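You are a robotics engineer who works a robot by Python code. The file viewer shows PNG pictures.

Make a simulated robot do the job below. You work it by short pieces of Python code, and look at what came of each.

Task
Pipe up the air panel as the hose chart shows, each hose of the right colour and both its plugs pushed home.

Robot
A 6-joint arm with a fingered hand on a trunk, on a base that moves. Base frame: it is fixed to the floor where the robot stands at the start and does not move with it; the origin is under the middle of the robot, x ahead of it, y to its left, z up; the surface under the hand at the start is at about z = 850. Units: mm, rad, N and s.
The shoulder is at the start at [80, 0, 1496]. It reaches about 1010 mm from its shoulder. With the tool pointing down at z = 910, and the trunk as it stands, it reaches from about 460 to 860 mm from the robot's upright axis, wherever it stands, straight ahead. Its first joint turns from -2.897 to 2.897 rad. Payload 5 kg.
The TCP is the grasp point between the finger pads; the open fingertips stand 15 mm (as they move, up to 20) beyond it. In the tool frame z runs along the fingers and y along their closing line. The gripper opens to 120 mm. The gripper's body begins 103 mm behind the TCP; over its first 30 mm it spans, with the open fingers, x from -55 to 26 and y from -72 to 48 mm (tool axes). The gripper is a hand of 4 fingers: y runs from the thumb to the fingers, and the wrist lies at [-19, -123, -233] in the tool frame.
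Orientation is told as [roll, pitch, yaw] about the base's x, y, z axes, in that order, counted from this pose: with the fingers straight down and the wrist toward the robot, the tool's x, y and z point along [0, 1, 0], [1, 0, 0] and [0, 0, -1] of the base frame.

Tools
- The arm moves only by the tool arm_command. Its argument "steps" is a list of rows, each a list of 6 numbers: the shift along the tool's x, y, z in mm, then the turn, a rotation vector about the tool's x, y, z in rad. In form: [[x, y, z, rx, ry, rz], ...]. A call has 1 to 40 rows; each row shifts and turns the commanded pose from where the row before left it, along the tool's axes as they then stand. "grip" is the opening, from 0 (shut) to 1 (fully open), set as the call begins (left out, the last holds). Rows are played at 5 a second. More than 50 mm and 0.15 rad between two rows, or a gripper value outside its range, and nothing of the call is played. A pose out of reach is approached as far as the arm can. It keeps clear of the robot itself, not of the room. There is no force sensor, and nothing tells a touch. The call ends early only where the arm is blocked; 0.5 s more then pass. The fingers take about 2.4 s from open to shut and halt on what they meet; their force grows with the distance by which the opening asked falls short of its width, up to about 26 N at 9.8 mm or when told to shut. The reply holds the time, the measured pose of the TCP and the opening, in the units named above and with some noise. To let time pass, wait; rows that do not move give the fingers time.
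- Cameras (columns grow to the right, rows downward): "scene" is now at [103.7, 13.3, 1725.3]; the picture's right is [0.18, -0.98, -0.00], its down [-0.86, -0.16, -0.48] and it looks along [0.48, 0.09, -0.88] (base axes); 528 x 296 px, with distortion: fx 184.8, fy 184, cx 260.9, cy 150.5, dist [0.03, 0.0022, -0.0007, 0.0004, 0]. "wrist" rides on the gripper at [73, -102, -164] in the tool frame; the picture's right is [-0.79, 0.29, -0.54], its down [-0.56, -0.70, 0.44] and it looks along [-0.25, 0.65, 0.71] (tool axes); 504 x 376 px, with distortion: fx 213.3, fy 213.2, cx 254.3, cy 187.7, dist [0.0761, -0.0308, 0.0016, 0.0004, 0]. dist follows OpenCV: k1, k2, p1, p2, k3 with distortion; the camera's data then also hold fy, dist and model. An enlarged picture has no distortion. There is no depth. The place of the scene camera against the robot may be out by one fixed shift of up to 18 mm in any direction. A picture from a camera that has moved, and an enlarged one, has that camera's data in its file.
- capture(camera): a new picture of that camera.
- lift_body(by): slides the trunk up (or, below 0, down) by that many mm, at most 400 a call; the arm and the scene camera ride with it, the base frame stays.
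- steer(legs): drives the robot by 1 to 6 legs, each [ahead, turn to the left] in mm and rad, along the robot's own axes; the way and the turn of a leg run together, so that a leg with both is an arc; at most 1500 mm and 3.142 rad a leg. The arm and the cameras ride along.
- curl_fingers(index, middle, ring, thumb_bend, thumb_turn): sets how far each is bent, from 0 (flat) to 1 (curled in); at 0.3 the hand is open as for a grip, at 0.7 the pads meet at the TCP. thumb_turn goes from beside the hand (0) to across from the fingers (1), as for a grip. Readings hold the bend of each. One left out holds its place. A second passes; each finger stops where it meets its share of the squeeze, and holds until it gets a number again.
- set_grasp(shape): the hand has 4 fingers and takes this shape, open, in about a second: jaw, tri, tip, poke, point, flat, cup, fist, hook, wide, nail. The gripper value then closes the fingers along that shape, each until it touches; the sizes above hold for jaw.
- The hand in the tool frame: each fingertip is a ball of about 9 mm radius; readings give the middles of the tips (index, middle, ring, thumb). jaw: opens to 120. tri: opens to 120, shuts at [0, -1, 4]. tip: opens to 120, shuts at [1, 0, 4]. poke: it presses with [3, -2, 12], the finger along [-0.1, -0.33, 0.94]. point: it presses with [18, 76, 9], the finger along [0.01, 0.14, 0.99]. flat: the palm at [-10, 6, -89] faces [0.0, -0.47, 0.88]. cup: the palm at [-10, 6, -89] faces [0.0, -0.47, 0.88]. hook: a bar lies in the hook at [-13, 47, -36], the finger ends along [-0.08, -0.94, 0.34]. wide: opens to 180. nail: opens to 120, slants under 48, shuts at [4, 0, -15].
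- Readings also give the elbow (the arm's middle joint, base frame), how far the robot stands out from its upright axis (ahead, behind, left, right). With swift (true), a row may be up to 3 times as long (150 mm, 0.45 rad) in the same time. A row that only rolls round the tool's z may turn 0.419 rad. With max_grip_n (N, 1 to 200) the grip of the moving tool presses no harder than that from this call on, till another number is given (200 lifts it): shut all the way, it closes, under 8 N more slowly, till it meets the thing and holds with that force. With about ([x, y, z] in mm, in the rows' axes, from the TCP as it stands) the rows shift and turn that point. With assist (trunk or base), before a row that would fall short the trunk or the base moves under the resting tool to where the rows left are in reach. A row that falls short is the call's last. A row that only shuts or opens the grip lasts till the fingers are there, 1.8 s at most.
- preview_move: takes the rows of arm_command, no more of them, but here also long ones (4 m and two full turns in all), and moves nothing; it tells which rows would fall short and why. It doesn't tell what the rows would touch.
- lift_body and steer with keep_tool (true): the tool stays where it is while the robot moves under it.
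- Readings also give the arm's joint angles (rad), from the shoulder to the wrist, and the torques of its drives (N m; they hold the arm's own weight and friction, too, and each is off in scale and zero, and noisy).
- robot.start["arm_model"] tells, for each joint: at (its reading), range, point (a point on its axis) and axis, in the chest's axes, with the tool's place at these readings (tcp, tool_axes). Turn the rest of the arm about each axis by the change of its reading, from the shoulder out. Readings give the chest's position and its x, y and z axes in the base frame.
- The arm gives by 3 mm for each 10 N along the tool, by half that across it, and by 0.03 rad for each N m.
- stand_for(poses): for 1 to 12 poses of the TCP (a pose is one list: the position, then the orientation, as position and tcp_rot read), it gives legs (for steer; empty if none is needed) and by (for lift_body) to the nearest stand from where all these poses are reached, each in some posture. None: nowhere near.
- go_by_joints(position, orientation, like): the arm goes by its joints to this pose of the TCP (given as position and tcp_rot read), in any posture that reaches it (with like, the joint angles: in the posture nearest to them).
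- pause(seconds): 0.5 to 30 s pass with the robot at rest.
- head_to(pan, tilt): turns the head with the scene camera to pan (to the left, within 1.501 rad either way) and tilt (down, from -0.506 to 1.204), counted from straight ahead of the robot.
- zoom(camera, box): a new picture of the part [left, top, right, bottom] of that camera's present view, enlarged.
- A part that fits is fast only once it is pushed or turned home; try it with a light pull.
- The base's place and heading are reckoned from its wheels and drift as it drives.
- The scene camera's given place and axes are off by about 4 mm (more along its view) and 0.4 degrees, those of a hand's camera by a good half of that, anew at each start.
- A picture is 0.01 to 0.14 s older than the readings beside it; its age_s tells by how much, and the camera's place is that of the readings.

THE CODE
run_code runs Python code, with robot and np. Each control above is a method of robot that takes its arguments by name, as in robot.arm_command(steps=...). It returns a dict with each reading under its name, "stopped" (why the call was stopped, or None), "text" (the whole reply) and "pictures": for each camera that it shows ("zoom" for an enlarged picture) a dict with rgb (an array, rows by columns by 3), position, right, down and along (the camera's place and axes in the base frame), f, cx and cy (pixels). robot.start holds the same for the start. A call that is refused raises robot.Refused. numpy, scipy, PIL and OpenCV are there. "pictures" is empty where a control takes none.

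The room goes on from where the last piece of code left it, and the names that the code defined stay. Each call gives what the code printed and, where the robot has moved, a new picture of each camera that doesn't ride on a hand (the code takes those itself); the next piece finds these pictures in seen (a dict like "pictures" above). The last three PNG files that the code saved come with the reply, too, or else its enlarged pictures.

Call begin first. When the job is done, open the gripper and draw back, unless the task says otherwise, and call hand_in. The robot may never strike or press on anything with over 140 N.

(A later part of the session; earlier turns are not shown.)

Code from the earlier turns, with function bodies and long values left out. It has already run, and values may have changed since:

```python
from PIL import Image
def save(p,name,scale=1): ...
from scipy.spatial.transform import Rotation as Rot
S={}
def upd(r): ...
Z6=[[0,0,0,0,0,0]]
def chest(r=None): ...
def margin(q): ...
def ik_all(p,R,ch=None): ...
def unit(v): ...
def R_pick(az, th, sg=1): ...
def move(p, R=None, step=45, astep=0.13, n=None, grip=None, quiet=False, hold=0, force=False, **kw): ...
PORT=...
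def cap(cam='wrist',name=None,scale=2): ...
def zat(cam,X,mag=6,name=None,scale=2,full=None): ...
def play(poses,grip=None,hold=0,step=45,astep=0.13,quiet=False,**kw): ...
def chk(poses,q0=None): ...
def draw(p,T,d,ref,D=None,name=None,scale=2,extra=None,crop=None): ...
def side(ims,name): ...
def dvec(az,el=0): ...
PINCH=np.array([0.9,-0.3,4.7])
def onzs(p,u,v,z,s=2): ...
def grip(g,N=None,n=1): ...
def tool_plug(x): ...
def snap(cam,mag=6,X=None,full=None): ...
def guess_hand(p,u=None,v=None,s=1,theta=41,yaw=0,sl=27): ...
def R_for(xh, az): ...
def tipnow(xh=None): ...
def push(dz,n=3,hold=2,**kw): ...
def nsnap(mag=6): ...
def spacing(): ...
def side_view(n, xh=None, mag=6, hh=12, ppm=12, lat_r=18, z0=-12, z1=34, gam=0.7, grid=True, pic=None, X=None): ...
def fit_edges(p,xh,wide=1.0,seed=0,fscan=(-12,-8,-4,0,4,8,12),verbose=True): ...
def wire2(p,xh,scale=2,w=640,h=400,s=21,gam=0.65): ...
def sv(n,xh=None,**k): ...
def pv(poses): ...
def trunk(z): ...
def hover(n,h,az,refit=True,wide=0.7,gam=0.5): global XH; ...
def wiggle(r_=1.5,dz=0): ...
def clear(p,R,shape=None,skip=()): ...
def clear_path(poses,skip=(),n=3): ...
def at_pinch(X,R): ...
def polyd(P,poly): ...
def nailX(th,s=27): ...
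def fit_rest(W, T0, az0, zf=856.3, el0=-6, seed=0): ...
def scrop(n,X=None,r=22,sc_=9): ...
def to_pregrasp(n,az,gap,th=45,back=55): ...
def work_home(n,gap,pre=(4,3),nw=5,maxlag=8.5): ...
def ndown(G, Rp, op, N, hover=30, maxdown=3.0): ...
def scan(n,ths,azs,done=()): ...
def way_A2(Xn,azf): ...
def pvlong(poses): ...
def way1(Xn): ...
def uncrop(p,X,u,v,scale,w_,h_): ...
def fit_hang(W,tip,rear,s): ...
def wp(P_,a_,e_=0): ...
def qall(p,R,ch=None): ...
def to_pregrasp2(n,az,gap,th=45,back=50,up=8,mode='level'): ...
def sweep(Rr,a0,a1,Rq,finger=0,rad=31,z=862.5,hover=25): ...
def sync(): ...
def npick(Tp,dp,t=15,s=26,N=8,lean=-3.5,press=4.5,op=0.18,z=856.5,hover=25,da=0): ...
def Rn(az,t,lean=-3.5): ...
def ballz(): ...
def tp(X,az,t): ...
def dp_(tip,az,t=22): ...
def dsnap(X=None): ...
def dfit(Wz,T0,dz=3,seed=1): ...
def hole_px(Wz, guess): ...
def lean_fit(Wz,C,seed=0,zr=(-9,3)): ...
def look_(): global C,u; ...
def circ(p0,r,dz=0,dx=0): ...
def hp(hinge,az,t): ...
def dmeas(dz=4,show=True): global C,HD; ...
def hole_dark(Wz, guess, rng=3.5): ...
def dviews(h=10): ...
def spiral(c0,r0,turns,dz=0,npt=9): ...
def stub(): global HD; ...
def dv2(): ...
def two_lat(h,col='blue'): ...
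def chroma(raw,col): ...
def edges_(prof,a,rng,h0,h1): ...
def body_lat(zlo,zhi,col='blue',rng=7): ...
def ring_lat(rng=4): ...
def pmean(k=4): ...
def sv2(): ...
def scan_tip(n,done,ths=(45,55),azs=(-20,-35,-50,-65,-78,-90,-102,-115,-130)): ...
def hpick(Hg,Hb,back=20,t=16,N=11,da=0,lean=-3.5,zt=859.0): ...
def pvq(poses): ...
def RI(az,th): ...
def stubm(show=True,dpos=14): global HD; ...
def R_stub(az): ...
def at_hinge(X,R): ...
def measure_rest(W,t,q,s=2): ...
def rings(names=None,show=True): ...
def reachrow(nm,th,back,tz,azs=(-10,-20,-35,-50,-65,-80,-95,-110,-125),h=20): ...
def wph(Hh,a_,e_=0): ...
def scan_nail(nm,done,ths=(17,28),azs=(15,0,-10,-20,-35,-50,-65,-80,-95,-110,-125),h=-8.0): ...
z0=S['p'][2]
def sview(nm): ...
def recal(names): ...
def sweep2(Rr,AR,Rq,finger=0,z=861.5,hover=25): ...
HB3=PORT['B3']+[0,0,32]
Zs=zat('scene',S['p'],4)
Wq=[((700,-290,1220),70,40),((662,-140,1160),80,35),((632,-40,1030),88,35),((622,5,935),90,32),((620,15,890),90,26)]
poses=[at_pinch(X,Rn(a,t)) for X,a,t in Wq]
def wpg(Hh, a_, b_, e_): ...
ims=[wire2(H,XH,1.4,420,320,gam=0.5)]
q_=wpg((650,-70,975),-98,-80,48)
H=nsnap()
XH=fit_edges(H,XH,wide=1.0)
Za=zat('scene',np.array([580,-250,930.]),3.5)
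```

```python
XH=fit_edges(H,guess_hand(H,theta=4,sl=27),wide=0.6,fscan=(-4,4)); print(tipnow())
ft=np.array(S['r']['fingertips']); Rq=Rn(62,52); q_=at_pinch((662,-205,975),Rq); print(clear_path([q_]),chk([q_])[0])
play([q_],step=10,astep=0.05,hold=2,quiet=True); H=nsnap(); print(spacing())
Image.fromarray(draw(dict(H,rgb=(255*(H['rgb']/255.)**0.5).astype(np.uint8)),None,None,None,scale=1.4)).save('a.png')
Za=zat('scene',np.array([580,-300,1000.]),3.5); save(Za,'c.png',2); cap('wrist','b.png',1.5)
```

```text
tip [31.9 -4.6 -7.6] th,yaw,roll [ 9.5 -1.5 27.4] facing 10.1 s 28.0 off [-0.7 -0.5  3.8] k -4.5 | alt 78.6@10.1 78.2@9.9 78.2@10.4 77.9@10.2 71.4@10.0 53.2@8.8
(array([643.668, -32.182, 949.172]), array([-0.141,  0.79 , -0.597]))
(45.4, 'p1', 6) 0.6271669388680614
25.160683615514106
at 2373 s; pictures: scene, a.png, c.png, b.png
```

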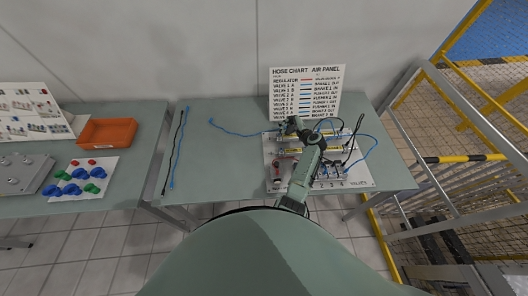

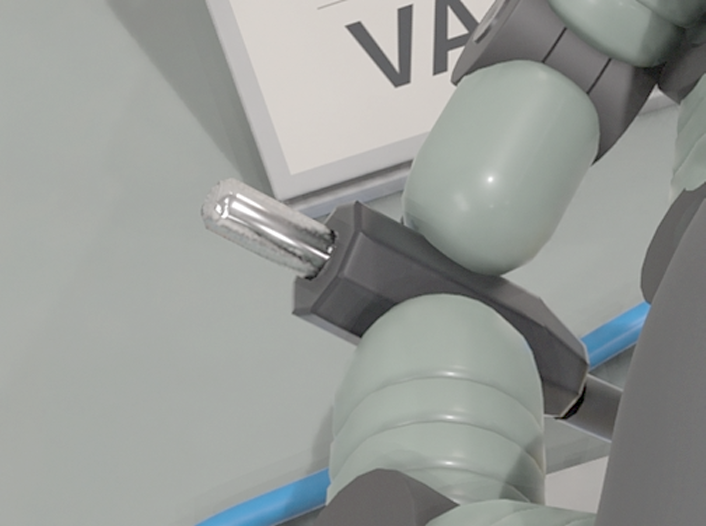

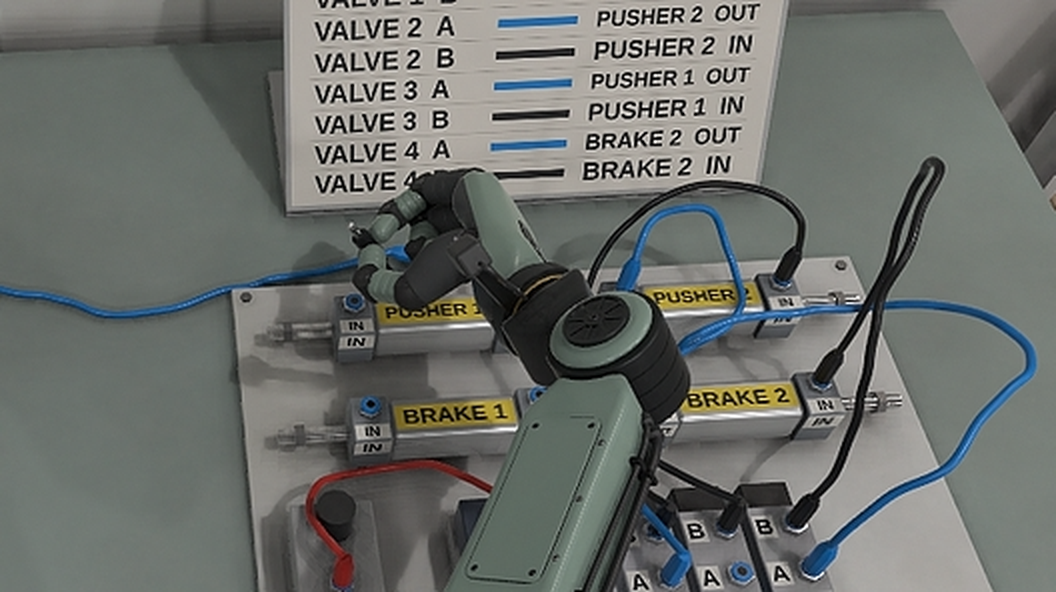

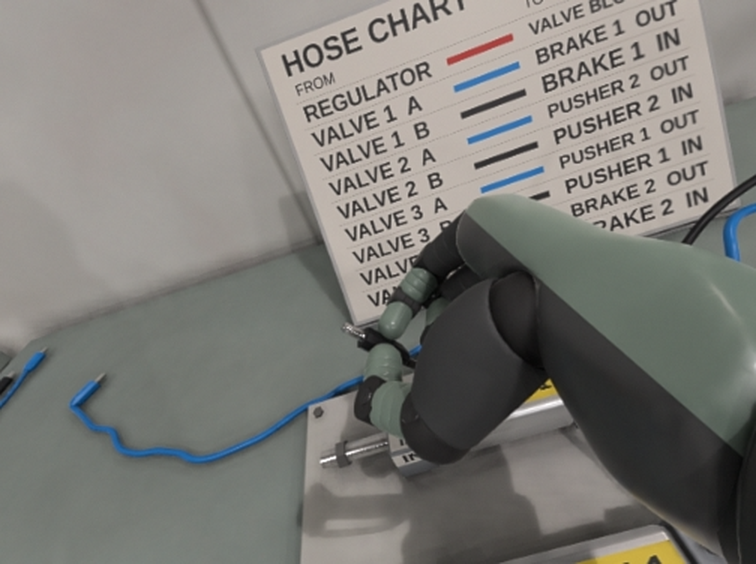

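```python
Wq=[((645,-110,965),75,40),((628,-30,935),86,32),((620,15,892),90,26)]
poses=[at_pinch(X,Rn(a,t)) for X,a,t in Wq]; print(clear_path(poses),chk(poses)[0])
if pvlong(poses):
    for q_ in poses:
        play([q_],step=10,astep=0.05,hold=0,quiet=True); print('%.1f'%spacing())
        if spacing()<23.5: break
H=nsnap(); Image.fromarray(draw(dict(H,rgb=(255*(H['rgb']/255.)**0.5).astype(np.uint8)),None,None,None,scale=1.4)).save('a.png'); Za=zat('scene',np.array([580,-200,930.]),3.5); save(Za,'c.png',2)
```

```text
(29.3, 'table', 4) 0.9134638888763587
3 ok
25.2
25.2
25.5
at 2379 s; pictures: scene, a.png, c.png
```

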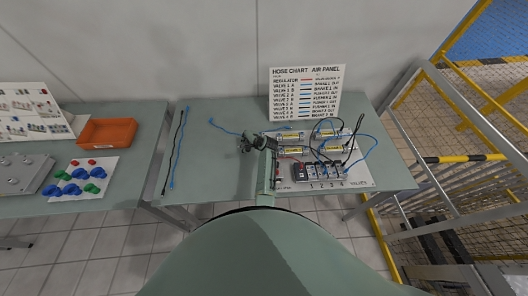

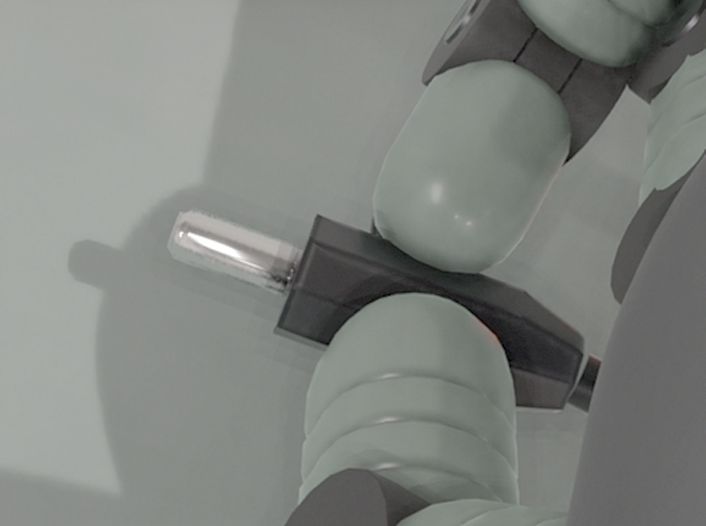

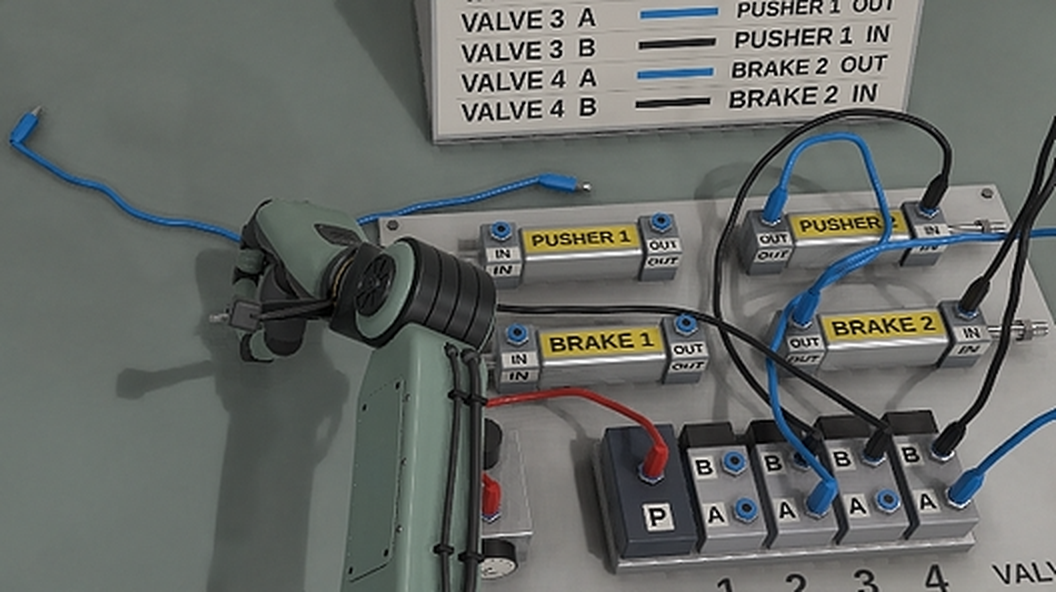

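```python
XH=fit_edges(H,guess_hand(H,theta=18,sl=27),wide=0.8); th_=np.degrees(XH[3])
q_=at_pinch((620,14,872),Rn(90,20)); play([q_],step=6,astep=0.04,hold=1,quiet=True); print(ballz())
for i in range(5):
    if ballz().min()<863.2: break
    move(S['pc']+[0,0,-min(3,ballz().min()-862.5)],hold=1,quiet=True)
print(ballz()); grip(0.18,9,1); move(S['pc']+[0,0,25],step=8,quiet=True); move(S['pc']+[0,-32,35],step=20,hold=1,quiet=True)
W=snap('wrist',3,np.array([620,20,856.])); save(W,'a.png',2)
```

```text
tip [27.9 -4.  -0. ] th,yaw,roll [20.7 -2.2 27.9] facing 0.7 s 27.9 off [-1.9 -0.3  5.1] k -2.5 | alt 56.2@0.7 53.1@-1.1 53.0@-2.2 52.5@0.2 49.4@0.5 49.4@4.5
[874.1 875.4]
[862.2 863.5]
grip 0.18 w 23.3 [3.4, 21.0, -15.0] [2.8, -21.2, -15.8]
at 2389 s; pictures: scene, a.png
```

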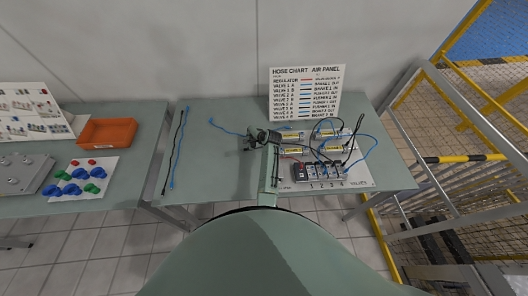

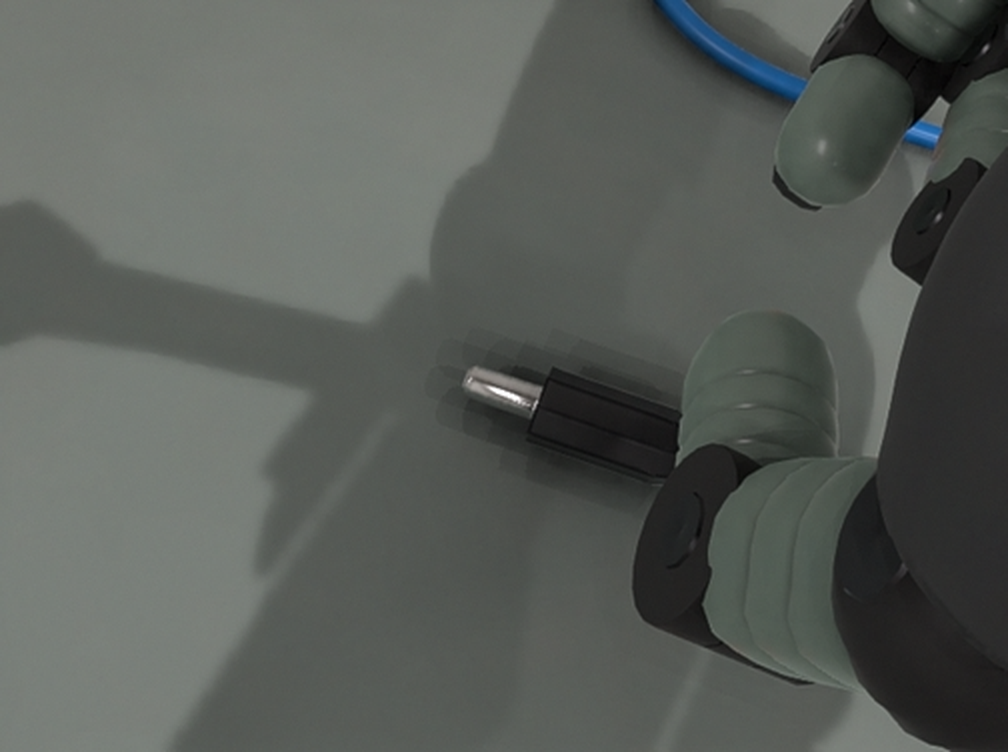

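```python
T0=onzs(W,464,378,856); Wz=snap('wrist',4,T0-dvec(np.radians(90))*20); Tp,dp,im=fit_rest(Wz,T0,np.radians(90)); Rr=Tp-dp*46
upd(robot.set_grasp(shape='poke')); upd(robot.arm_command(steps=Z6*4)); print(S['r']['fingertips'][0])
Rq=R_pick(np.radians(90),np.radians(5)); sweep2(Rr,[(130,30),(115,29),(100,29),(85,29),(70,29),(60,29)],Rq)
move(S['pc']+[-20,-50,45],step=20,hold=1,quiet=True); W=snap('wrist',3,Rr); save(W,'a.png',2)
```

```text
T [618.464  25.555 855.902] az 90.8 el -1.6 score 59.3
[4.1, 0.8, 4.5]
servo left [-0.467  1.083 -0.174] [ 0.002 -0.003 -0.002] its 1
[600.   -0.3 864.6] lag [-0.267  0.754  2.291] [4.1, 0.8, 4.5] [8.0, -3.7, -48.4] 17.03 10.37
[631.9  -0.8 865.7] lag [-1.183 -0.263  2.366] [4.1, 0.8, 4.5] [8.0, -3.7, -48.4] 18.54 10.63
at 2399 s; pictures: scene, a.png
```

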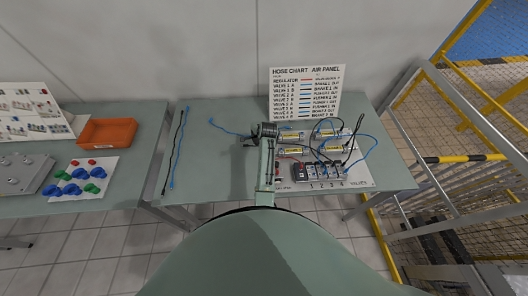

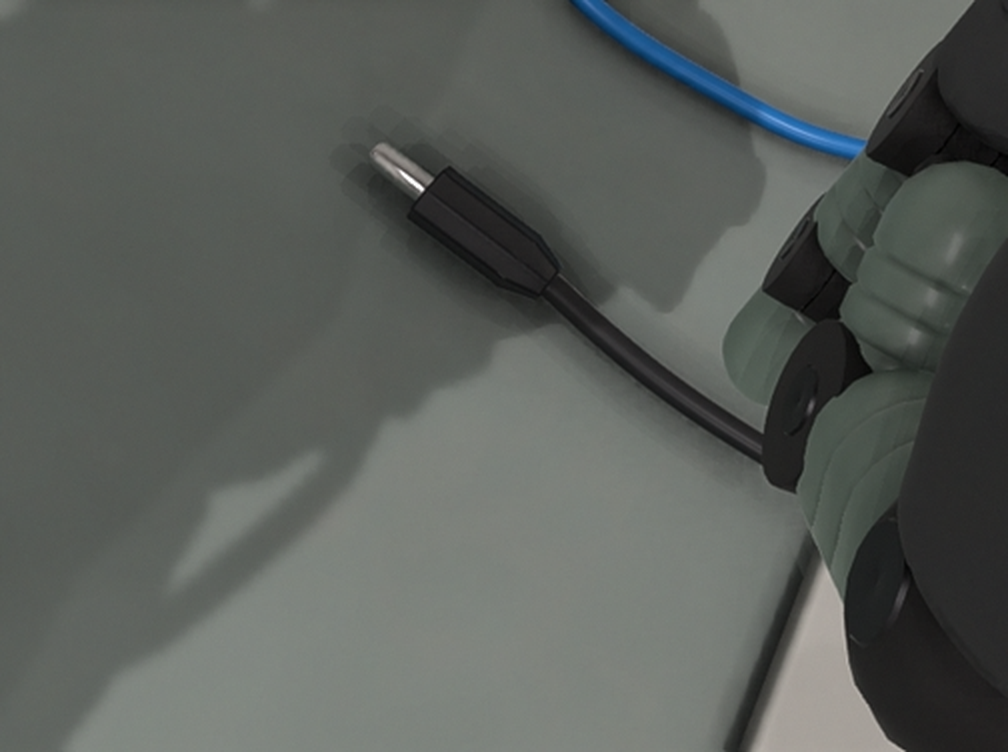

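```python
Tp,dp,im=measure_rest(W,(374,148),(552,285)); upd(robot.set_grasp(shape='nail')); XH,H=npick(Tp,dp,t=23,s=27,N=12); side([im,wire2(H,XH,1.8,560,400,gam=0.5)],'a.png')
```

```text
len 47.0
T [651.025  24.772 855.978] az 80.6 el -1.3 score 96.5
grip 0.18 w 21.9 [4.6, 18.0, -14.8] [3.1, -22.3, -17.1]
servo left [-0.168 -0.15  -0.168] [-0.007  0.004  0.002] its 2
down [ 1.168 -1.45   2.768] lag 5.1 tips z [861.002 861.626]
grip 0 w 7.1 [4.7, 9.8, -15.5] [4.4, -15.9, -18.0]
spacing 25.8
lifted, spacing 26.4
tip [28.5 -5.2  0. ] th,yaw,roll [20.4 -3.3 28.6] facing 1.4 s 28.0 off [-2.2 -0.6  5.9] k -2.9 | alt 57.6@1.5 57.6@1.6 57.3@1.0 56.7@1.2 49.5@0.8 48.7@0.3
at 2415 s; pictures: scene, a.png
```

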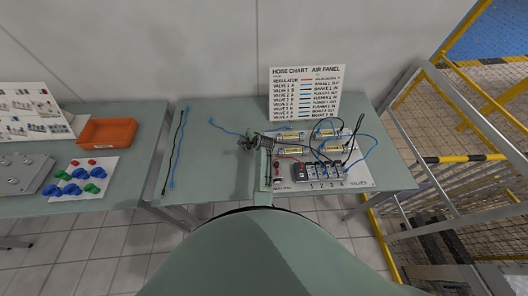

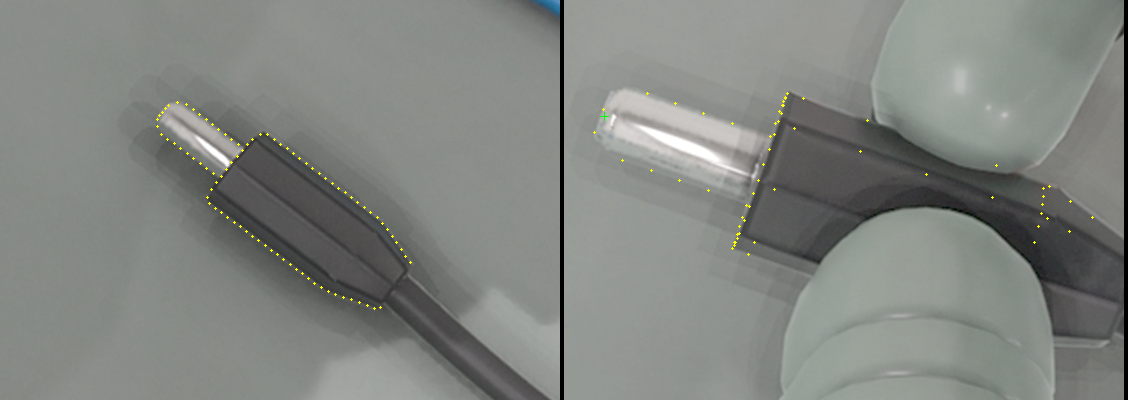

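```python
ims=[]
def chkfit(w=0.7):
    global XH
    H=nsnap(); XH=fit_edges(H,XH,wide=w,fscan=(-8,-4,4)); return wire2(H,XH,1.2,360,280,gam=0.5)
for w in [((645,-40,915),-103,-105,78),((652,-90,950),-108,-110,64),((658,-145,968),-114,-116,48),((660,-200,975),-120,-122,32)]:
    q_=wpg(*w); c=clear_path([q_]); print(c)
    if c[0]<6 or not pv([q_]): break
    play([q_],step=9,astep=0.05,hold=1,quiet=True); ims.append(chkfit()); print('spacing %.1f'%spacing())
    if spacing()<24: break
side(ims,'a.png'); Za=zat('scene',np.array([580,-300,1000.]),3.2); save(Za,'c.png',2)
```

```text
(27.7, 'table', 4)
tip [31.2 -4.4 -2.8] th,yaw,roll [ 16.   -1.9 -13.7] facing 4.3 s 29.1 off [-1.4 -0.5  4.7] k -2.4 | alt 57.8@4.4 57.8@4.2 57.8@4.3 57.6@4.2 46.4@4.3 45.8@4.1
spacing 26.4
(58.0, 'p1rod', 6)
tip [32.8 -4.1 -4.9] th,yaw,roll [ 16.4  -1.7 -13.6] facing 3.9 s 30.2 off [-0.6 -0.2  2.2] k -2.7 | alt 77.1@3.9 77.0@3.9 75.9@3.3 67.4@6.6 65.1@-1.4 63.8@3.8
spacing 26.4
(55.6, 'p1rod', 0)
tip [32.9 -4.3 -4.7] th,yaw,roll [ 16.6  -2.1 -16.4] facing 4.0 s 30.4 off [-0.7 -0.2  2.3] k -3.1 | alt 74.2@4.0 72.3@4.1 72.1@1.9 69.2@1.2 67.8@2.0 61.7@4.0
spacing 26.4
(47.3, 'port p1in', 0)
tip [31.4 -3.2 -4.2] th,yaw,roll [ 17.8   0.  -12.7] facing 2.0 s 29.1 off [-0.8 -0.2  2.5] k -2.6 | alt 69.9@1.9 69.8@2.0 66.2@1.5 62.4@7.3 62.0@-5.7 57.1@1.6
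spacing 26.4
at 2423 s; pictures: scene, a.png, c.png
```

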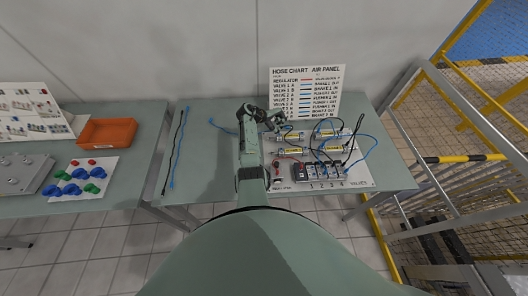

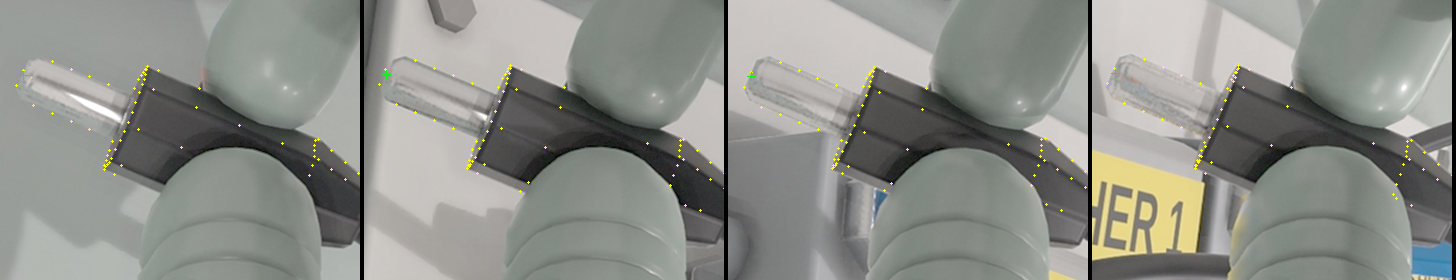

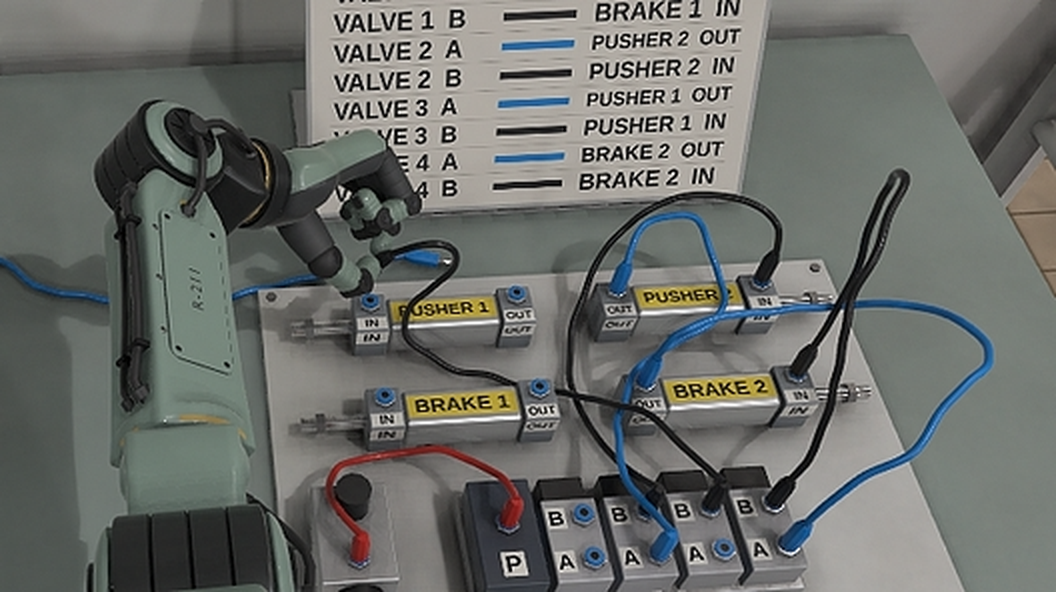

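```python
n='p1in'; ims=[]
for w in [((663,-203,975),-120,-122,16),(PORT[n]+[0,0,46+20],-118,-122,0)]:
    q_=wpg(*w); c=clear_path([q_]); print(c)
    if c[0]<6 or not pv([q_]): break
    play([q_],step=7,astep=0.04,hold=1,quiet=True); ims.append(chkfit()); print('spacing %.1f'%spacing())
    if spacing()<24: break
side(ims,'a.png'); Za=zat('scene',np.array([600,-250,980.]),5); save(Za,'c.png',2); print(tipnow(),clear(*wp(PORT[n]+[0,0,-9],-118,0),skip=(n,)))
```

```text
(44.6, 'port p1in', 0)
tip [30.7 -4.4 -4.2] th,yaw,roll [15.4 -2.  32.2] facing 4.9 s 28.3 off [-1.1 -0.4  3.9] k -4.3 | alt 65.3@4.9 65.3@4.9 65.0@4.9 64.7@4.9 57.0@4.1 52.6@8.0
spacing 26.4
(40.9, 'port p1in', 0)
PREVIEW: would fall short: row 2, 3 (row 2: the arm is stretched; short by 2.0 mm and 0.105 rad; the last pose is in reach with the trunk moved by -200.0 mm; with assist the robot looks for a place from which the rows are in reach)
fingertips at the last pose, as now b
(array([ 667.417, -192.4  ,  929.847]), array([ 0.135,  0.292, -0.947])) [(15.5, 'p1', 4), (24.2, 'table', 16), (27.7, 'p1rod', 3)]
at 2425 s; pictures: scene, a.png, c.png
```

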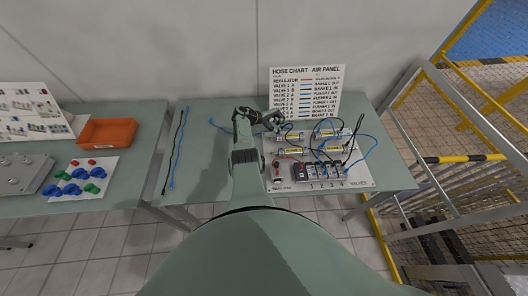

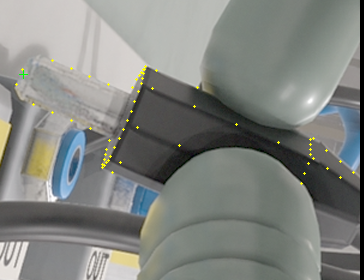

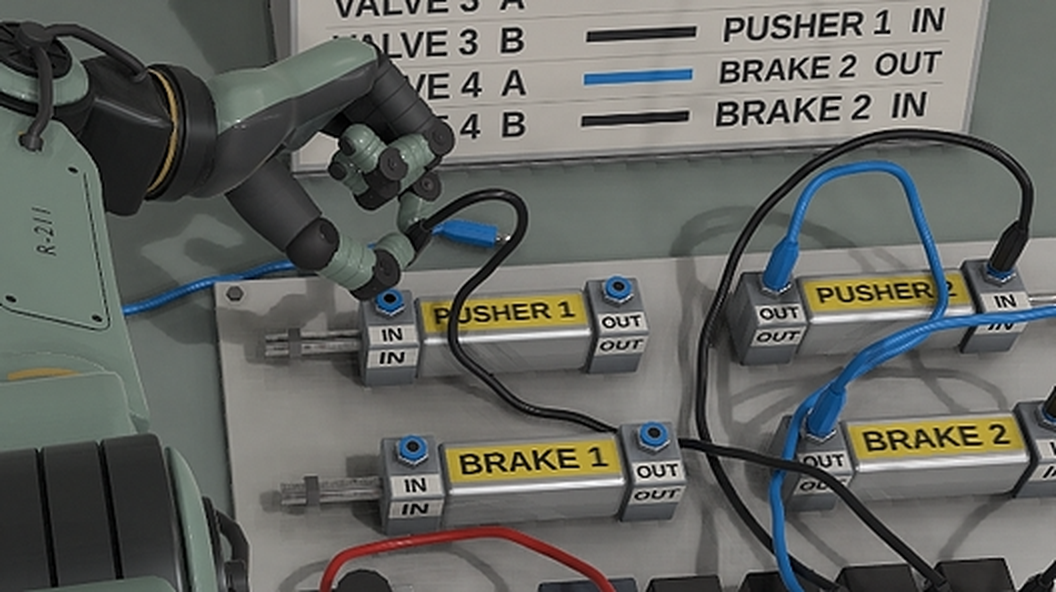

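```python
cp=chest()[0]
for tz in (1300,1350,1400):
    row=[]
    for az_ in (-100,-110,-118):
        p_,R_=wp(PORT[n]+[0,0,-10],az_,0); qs=[q for q in ik_all(p_,R_,(np.array([cp[0],cp[1],tz]),np.eye(3))) if q[3]>0.2 and q[5]<0]
        row.append((round(float(margin(qs[0])),2),np.round(qs[0][[1,3,5]],2).tolist()) if qs else '--')
    print(tz,row)
trunk(1350); sync(); S['Rc']=S['R'].copy(); print(spacing(),S['r']['elbow'])
q_=wp(PORT[n]+[0,0,20],-112,0); c=clear_path([q_]); print(c)
if c[0]>6 and pv([q_,wp(PORT[n]+[0,0,-12],-112,0)]):
    play([q_],step=7,astep=0.04,hold=1,quiet=True); side([chkfit()],'b.png'); PX=hover(n,11,np.radians(-112),gam=0.45)
```

```text
1300 [(0.81, [0.5, 1.3, -1.2]), (0.65, [0.62, 1.09, -1.35]), (0.53, [0.74, 0.87, -1.47])]
1350 [(0.85, [0.5, 1.16, -1.16]), (0.68, [0.63, 0.93, -1.32]), (0.57, [0.78, 0.65, -1.44])]
1400 [(0.88, [0.51, 0.99, -1.13]), (0.66, [0.68, 0.69, -1.29]), '--']
trunk [-69.0, -0.3, 1349.1] tool off [-0.702 -1.268 -1.275] None
26.35849009332667 [306.2, 4.6, 1064.7]
(40.9, 'port p1in', 0)
tip [30.4 -3.3 -2.7] th,yaw,roll [17.9  0.1 -9.4] facing 1.7 s 28.6 off [-1.3 -0.4  4.1] k -0.8 | alt 60.0@2.3 59.7@2.1 59.5@3.5 56.8@1.9 52.6@1.6 51.7@7.3
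at [ 663.3 -207.9  945.8] spacing 26.4 [4.9, 10.1, -14.2] [4.2, -16.1, -17.0]
tip [32.3 -2.9 -6.1] th,yaw,roll [ 17.4   0.3 -12.9] facing 2.1 s 29.3 off [-0.2 -0.1  0.7] k -2.6 | alt 63.1@2.1 63.1@2.1 63.1@2.1 63.1@2.1 63.0@2.2 57.9@4.5
ring ends -6.9 6.0 width 12.9 centre -0.45 z-range (np.float64(-3.6), np.float64(-1.4)) elev 5.0
tip rel [0.641 3.178 9.876] dir [ 0.003  0.002 -1.   ]
at 2431 s; pictures: scene, b.png, a.png
```

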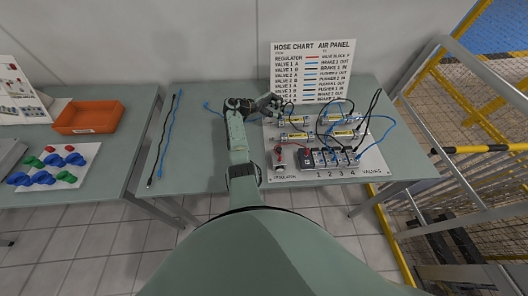

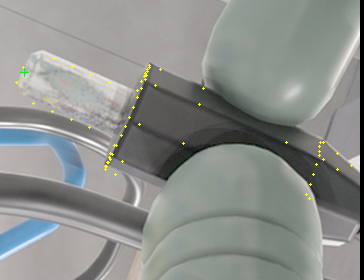

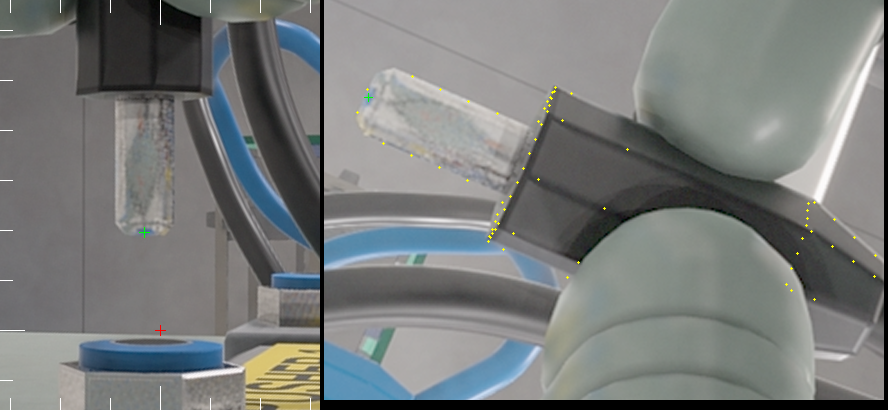

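```python
Zs=zat('scene',PORT[n]+[0,0,15],6); a=side_view(n,XH,z1=45,z0=-14,ppm=12,lat_r=20,pic=Zs,gam=0.6); side([a],'a.png'); print(S['sv']['lat'],S['sv']['el'])
```

```text
[-0.293 -0.956  0.   ] 46.56855229272961
at 2431 s; pictures: a.png
```

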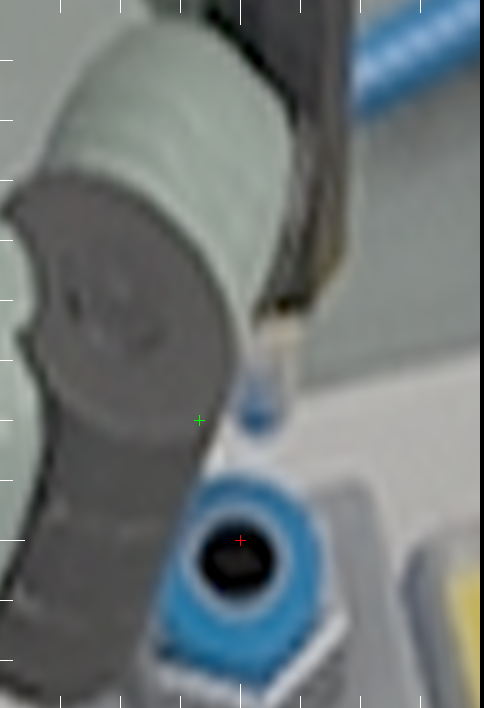

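```python
def both(nm,z1=24):
    a=sv(nm,None,z1=z1,ppm=12,lat_r=14,z0=-10,gam=0.55); lw=S['sv']['lat'].copy()
    Zs=zat('scene',PORT[nm]+[0,0,15],6); b=side_view(nm,None,z1=z1+8,z0=-12,ppm=12,lat_r=14,pic=Zs,gam=0.6); S['lats']=np.array([lw[:2],S['sv']['lat'][:2]]); return [a,b]
def fix2(dw,ds,dz=0):
    e=np.linalg.solve(S['lats'],[dw,ds]); print('off',e); move(S['pc']-np.r_[e,dz],step=3,hold=2,quiet=True)
move(S['pc']+[-1.06,2.83,-7],step=3,hold=2,quiet=True); side(both(n),'a.png')
```

```text
at 2432 s; pictures: scene, a.png
```

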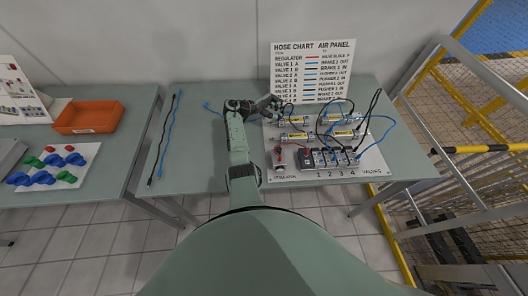

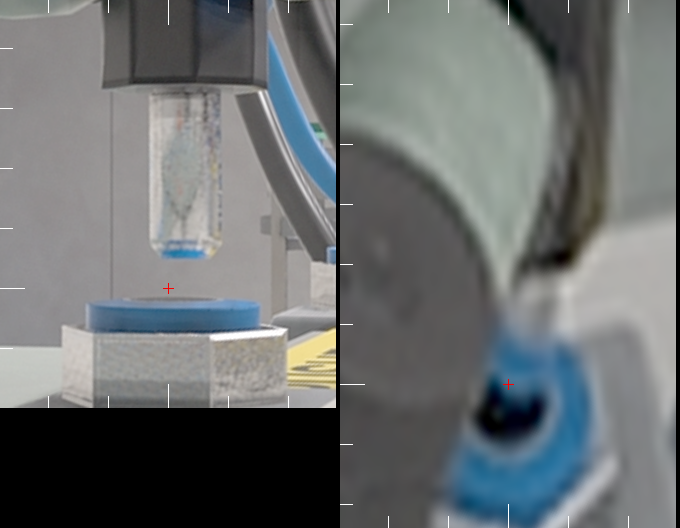

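```python
fix2(0.8,1.0,1.5); ims=both(n); l0=S['p'][2]-S['pc'][2]; print(l0)
for dz in (2.5,2.5):
    push(dz,n=2,hold=1); ims.append(sv(n,None))
    if spacing()<24 or S['p'][2]-S['pc'][2]-l0>3.5: break
side(ims,'a.png')
```

```text
off [-0.68  -0.838]
1.1558838174365746
p [ 661.5 -204.6  935.3] lag [-2.072 -0.047  0.256] [4.9, 10.1, -14.2] [4.2, -16.1, -17.0] tq 25.56 9.16 
p [ 662.9 -206.1  933. ] lag [-0.672 -1.547  0.456] [4.9, 10.1, -14.2] [4.2, -14.8, -17.2] tq 24.81 9.13
at 2435 s; pictures: scene, a.png
```

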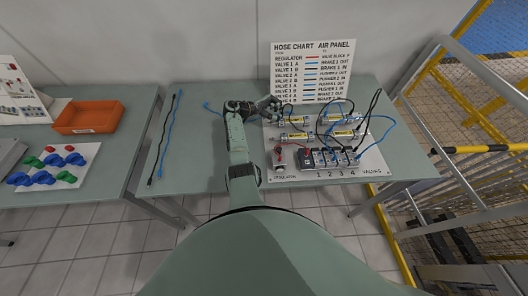

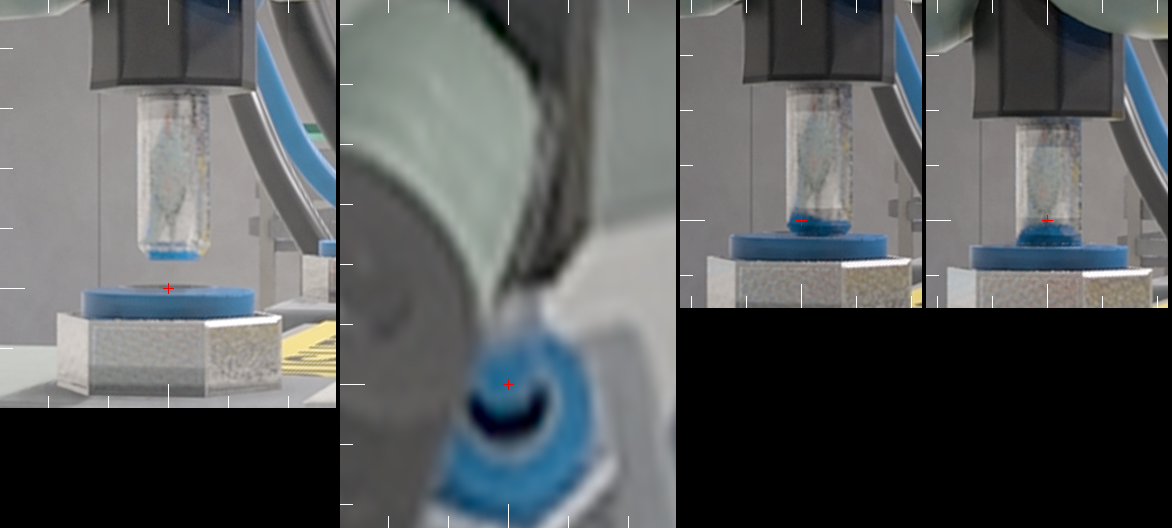

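```python
ims=[]
for dz in (2.5,2.5,2.5,2.0,1.5):
    push(dz,n=2,hold=1); ims.append(sv(n,None)); print('  spacing %.1f'%spacing())
    if spacing()<23.5 or S['p'][2]-S['pc'][2]-l0>4.2: break
side(ims,'a.png')
```

```text
p [ 663.  -204.8  932.1] lag [-0.572 -0.247  2.056] [4.9, 10.1, -14.2] [4.3, -16.2, -16.6] tq 23.75 7.81 
  spacing 26.4
p [ 663.3 -204.8  931.6] lag [-0.272 -0.247  4.056] [5.7, 10.4, -14.3] [4.3, -14.4, -17.0] tq 21.94 7.42 
  spacing 25.0
p [ 662.5 -205.2  927.5] lag [-1.072 -0.647  2.456] [5.7, 10.4, -14.3] [4.3, -14.4, -17.0] tq 21.91 7.3 
  spacing 25.0
p [ 662.2 -204.8  925.9] lag [-1.372 -0.247  2.856] [5.7, 10.4, -14.3] [4.3, -14.4, -17.0] tq 20.63 7.14 
  spacing 25.0
p [ 664.2 -204.5  925.3] lag [0.628 0.053 3.756] [5.7, 10.4, -14.3] [4.3, -14.4, -17.0] tq 19.29 6.46 
  spacing 25.0
at 2439 s; pictures: scene, a.png
```

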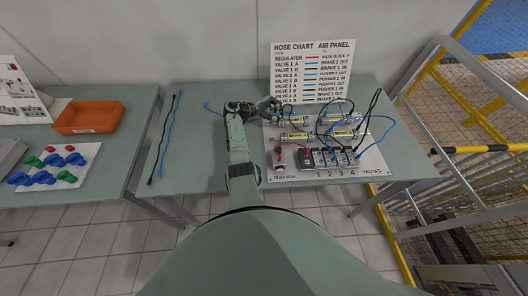

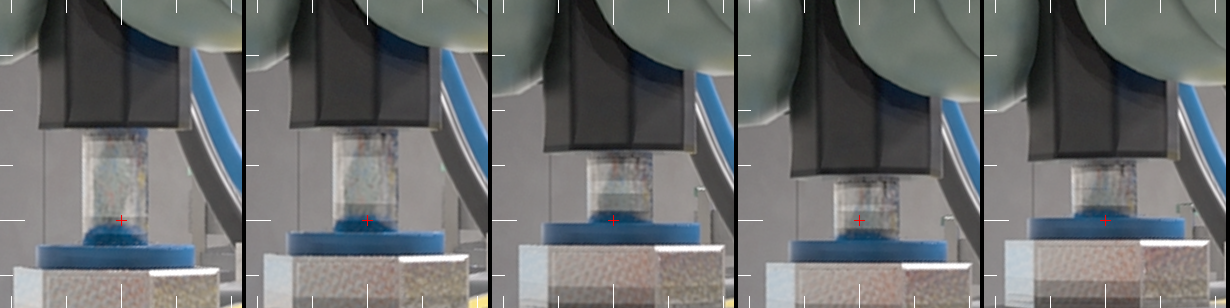

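```python
push(-3,n=2,hold=1); grip(0.2,None,0); ims=[sv(n,None,z1=36)]
az=-108; to_pregrasp2(n,np.radians(az),5.5,th=42); grip(0.2,16,0)
side(ims+[sv(n,None,z1=42,lat_r=26,ppm=9)],'a.png')
```

```text
p [ 663.7 -204.5  925.8] lag [0.128 0.053 1.256] [5.7, 10.4, -14.3] [4.7, -14.4, -17.3] tq 22.58 7.84 
grip 0.2 w 25.5 [3.9, 21.5, -15.1] [3.2, -22.5, -17.0]
(19.6, 'p1', 0) [(21.7, 'p1', 0), (18.9, 'p1', 0), (12.9, 'p1', 0)]
5 ok
grip 0.2 w 24.7 [1.7, 18.3, 4.3] [0.3, -21.7, 3.3]
servo left [-0.563  0.575  0.987] [ 0.001 -0.002  0.003] its 1
grip 0.2 w 20.6 [0.7, 21.3, 5.0] [0.3, -22.8, 4.3]
at 2451 s; pictures: scene, a.png
```

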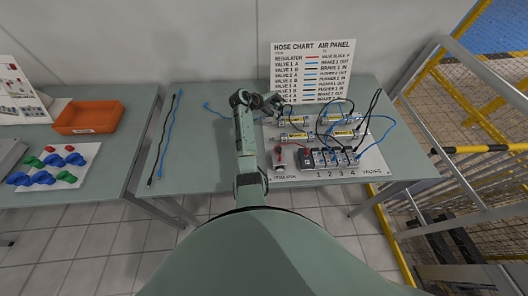

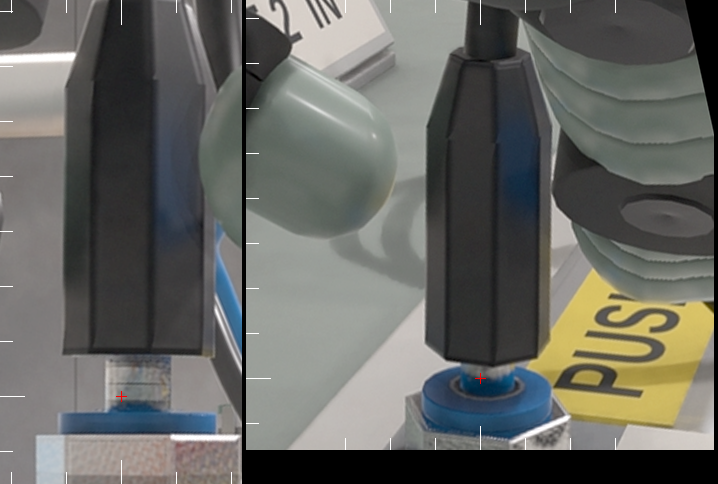

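```python
def home(nm,az,dlat,k=4,N=16):
    global z0
    h=dvec(np.radians(az)); move(S['pc']+h*0.8+S['sv']['lat']*dlat,hold=1,quiet=True); grip(0,N,2); print('spacing %.1f'%spacing())
    z0=S['p'][2]; ims=[sv(nm,None,z1=26)]
    for dz in (3,3): push(dz,n=2,hold=1)
    ra=unit(np.r_[S['p'][:2]-chest()[0][:2],0]); move(S['pc']-ra*1.3,quiet=True)
    for i in range(k):
        lag=S['p'][2]-S['pc'][2]; wiggle(2.0,1.5 if lag<7.5 else 0.5); ims.append(sv(nm,None,z1=26))
        if spacing()<23: break
    print('travel %.1f'%(z0-S['p'][2]),spacing()); side(ims,'a.png')
def more(nm,k=3,dlat=0,lim=7.5):
    if dlat: move(S['pc']+S['sv']['lat']*dlat,quiet=True)
    ims=[]
    for i in range(k):
        lag=S['p'][2]-S['pc'][2]; wiggle(2.0,1.5 if lag<lim else 0.5); ims.append(sv(nm,None,z1=26))
        if spacing()<23: break
    print('travel %.1f'%(z0-S['p'][2]),spacing()); side(ims,'a.png')
home(n,az,2.0)
```

```text
grip 0 w 3.8 [3.3, 12.4, 6.2] [-0.5, -12.6, 2.9]
spacing 25.5
p [ 664.5 -195.6  931.9] lag [-1.093 -2.825  2.918] [3.3, 12.4, 6.2] [-0.5, -12.5, 3.2] tq 21.47 7.46 
p [ 665.2 -193.7  931.3] lag [-0.393 -0.925  5.318] [3.3, 12.4, 6.2] [-0.5, -12.5, 3.2] tq 17.8 6.02 
p [ 664.2 -194.6  930.7] lag [-0.135 -2.156  6.218] [3.3, 13.6, 5.8] [-0.9, -11.7, 2.5] tq 16.88 6.03 
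p [ 664.2 -194.   928.5] lag [-0.135 -1.556  5.518] [1.6, 11.9, 6.5] [-0.9, -11.7, 2.5] tq 15.34 3.95 
p [ 664.2 -194.3  928.1] lag [-0.135 -1.856  6.618] [1.6, 11.9, 6.5] [-0.9, -11.7, 2.5] tq 14.81 4.18 
p [ 663.2 -195.9  927.7] lag [-1.135 -3.456  7.718] [1.6, 11.9, 6.5] [-0.9, -11.7, 2.5] tq 16.41 4.7 
travel 4.7 24.066782086519172
at 2465 s; pictures: scene, a.png
```

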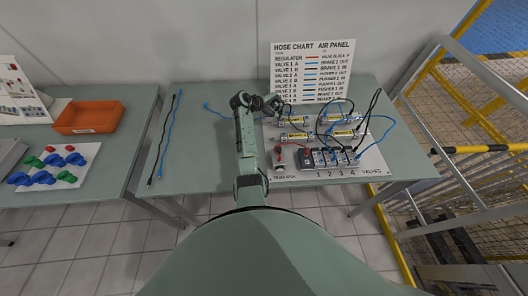

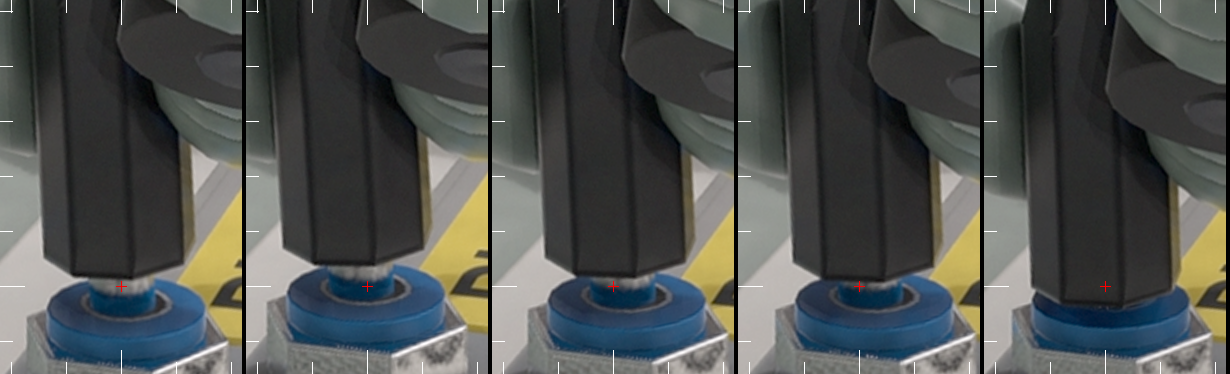

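```python
more(n,3,1.3)
```

```text
p [ 663.7 -194.4  924.9] lag [ 0.632 -1.665  6.418] [2.4, 12.4, 5.9] [-1.9, -9.5, 3.3] tq 16.91 5.55 
travel 7.5 22.469089879209612
at 2468 s; pictures: scene, a.png
```

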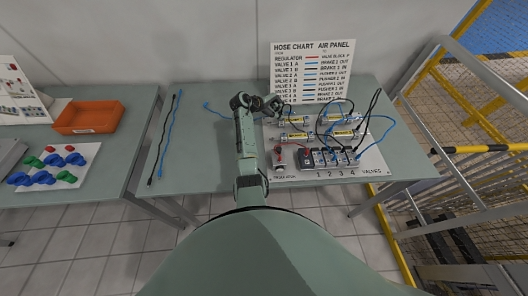

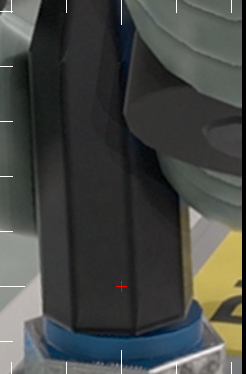

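```python
lag=S['p'][2]-S['pc'][2]; push(-lag,n=2,hold=1); grip(0.2,None,1); move(S['pc']+[0,0,2],hold=1,quiet=True)
a=sv(n,None,z1=42,lat_r=26,ppm=9); lw=S['sv']['lat'].copy(); Zs=zat('scene',PORT[n]+[0,0,20],6); b=side_view(n,None,z1=50,z0=-12,ppm=8,lat_r=28,pic=Zs,gam=0.6); side([a,b],'a.png'); S['sv']['lat']=lw
print(S['p']+S['R']@PINCH-PORT[n])
```

```text
p [ 661.4 -194.   925.1] lag [-1.668 -1.265  0.2  ] [2.4, 12.4, 5.9] [-0.9, -10.8, 3.1] tq 22.06 8.98 
grip 0.2 w 22.7 [0.9, 20.8, 4.8] [0.1, -22.0, 4.1]
[-4.44   0.726 17.513]
at 2471 s; pictures: scene, a.png
```

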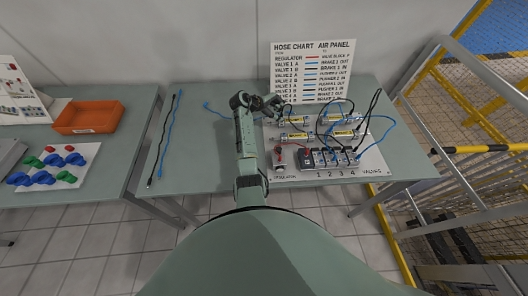

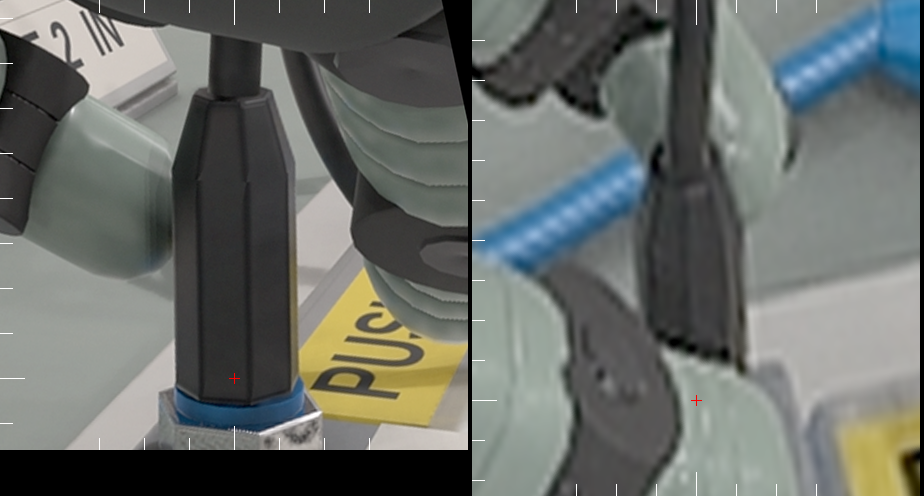

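```python
h=dvec(np.radians(az)); move(S['pc']-lw*2.0-h*1.5,hold=1,quiet=True); grip(0,16,2); print('spacing %.1f'%spacing())
z0=S['p'][2]; ims=[sv(n,None,z1=26)]
for dz in (3,3): push(dz,n=2,hold=1)
for i in range(2):
    wiggle(1.8,1.0); ims.append(sv(n,None,z1=26))
    if spacing()<23: break
print(spacing()); side(ims,'a.png')
```

```text
grip 0 w 7.8 [3.9, 14.0, 5.3] [0.9, -13.3, 3.0]
spacing 27.6
p [ 663.1 -193.1  926.2] lag [-2.377 -2.255  2.3  ] [2.8, 13.4, 4.4] [0.2, -12.7, 3.0] tq 18.69 7.36 
p [ 663.1 -192.9  925.9] lag [-2.377 -2.055  5.   ] [2.8, 13.4, 4.4] [0.2, -12.7, 3.0] tq 17.48 5.94 
p [ 662.9 -193.1  925.8] lag [-2.577 -2.255  5.9  ] [2.8, 13.4, 4.4] [1.3, -13.0, 2.9] tq 17.13 4.65 
p [ 663.2 -192.9  926.7] lag [-2.277 -2.055  7.8  ] [2.2, 13.1, 5.5] [-0.6, -12.5, 3.0] tq 16.18 4.52 
25.873731852981702
at 2480 s; pictures: scene, a.png
```

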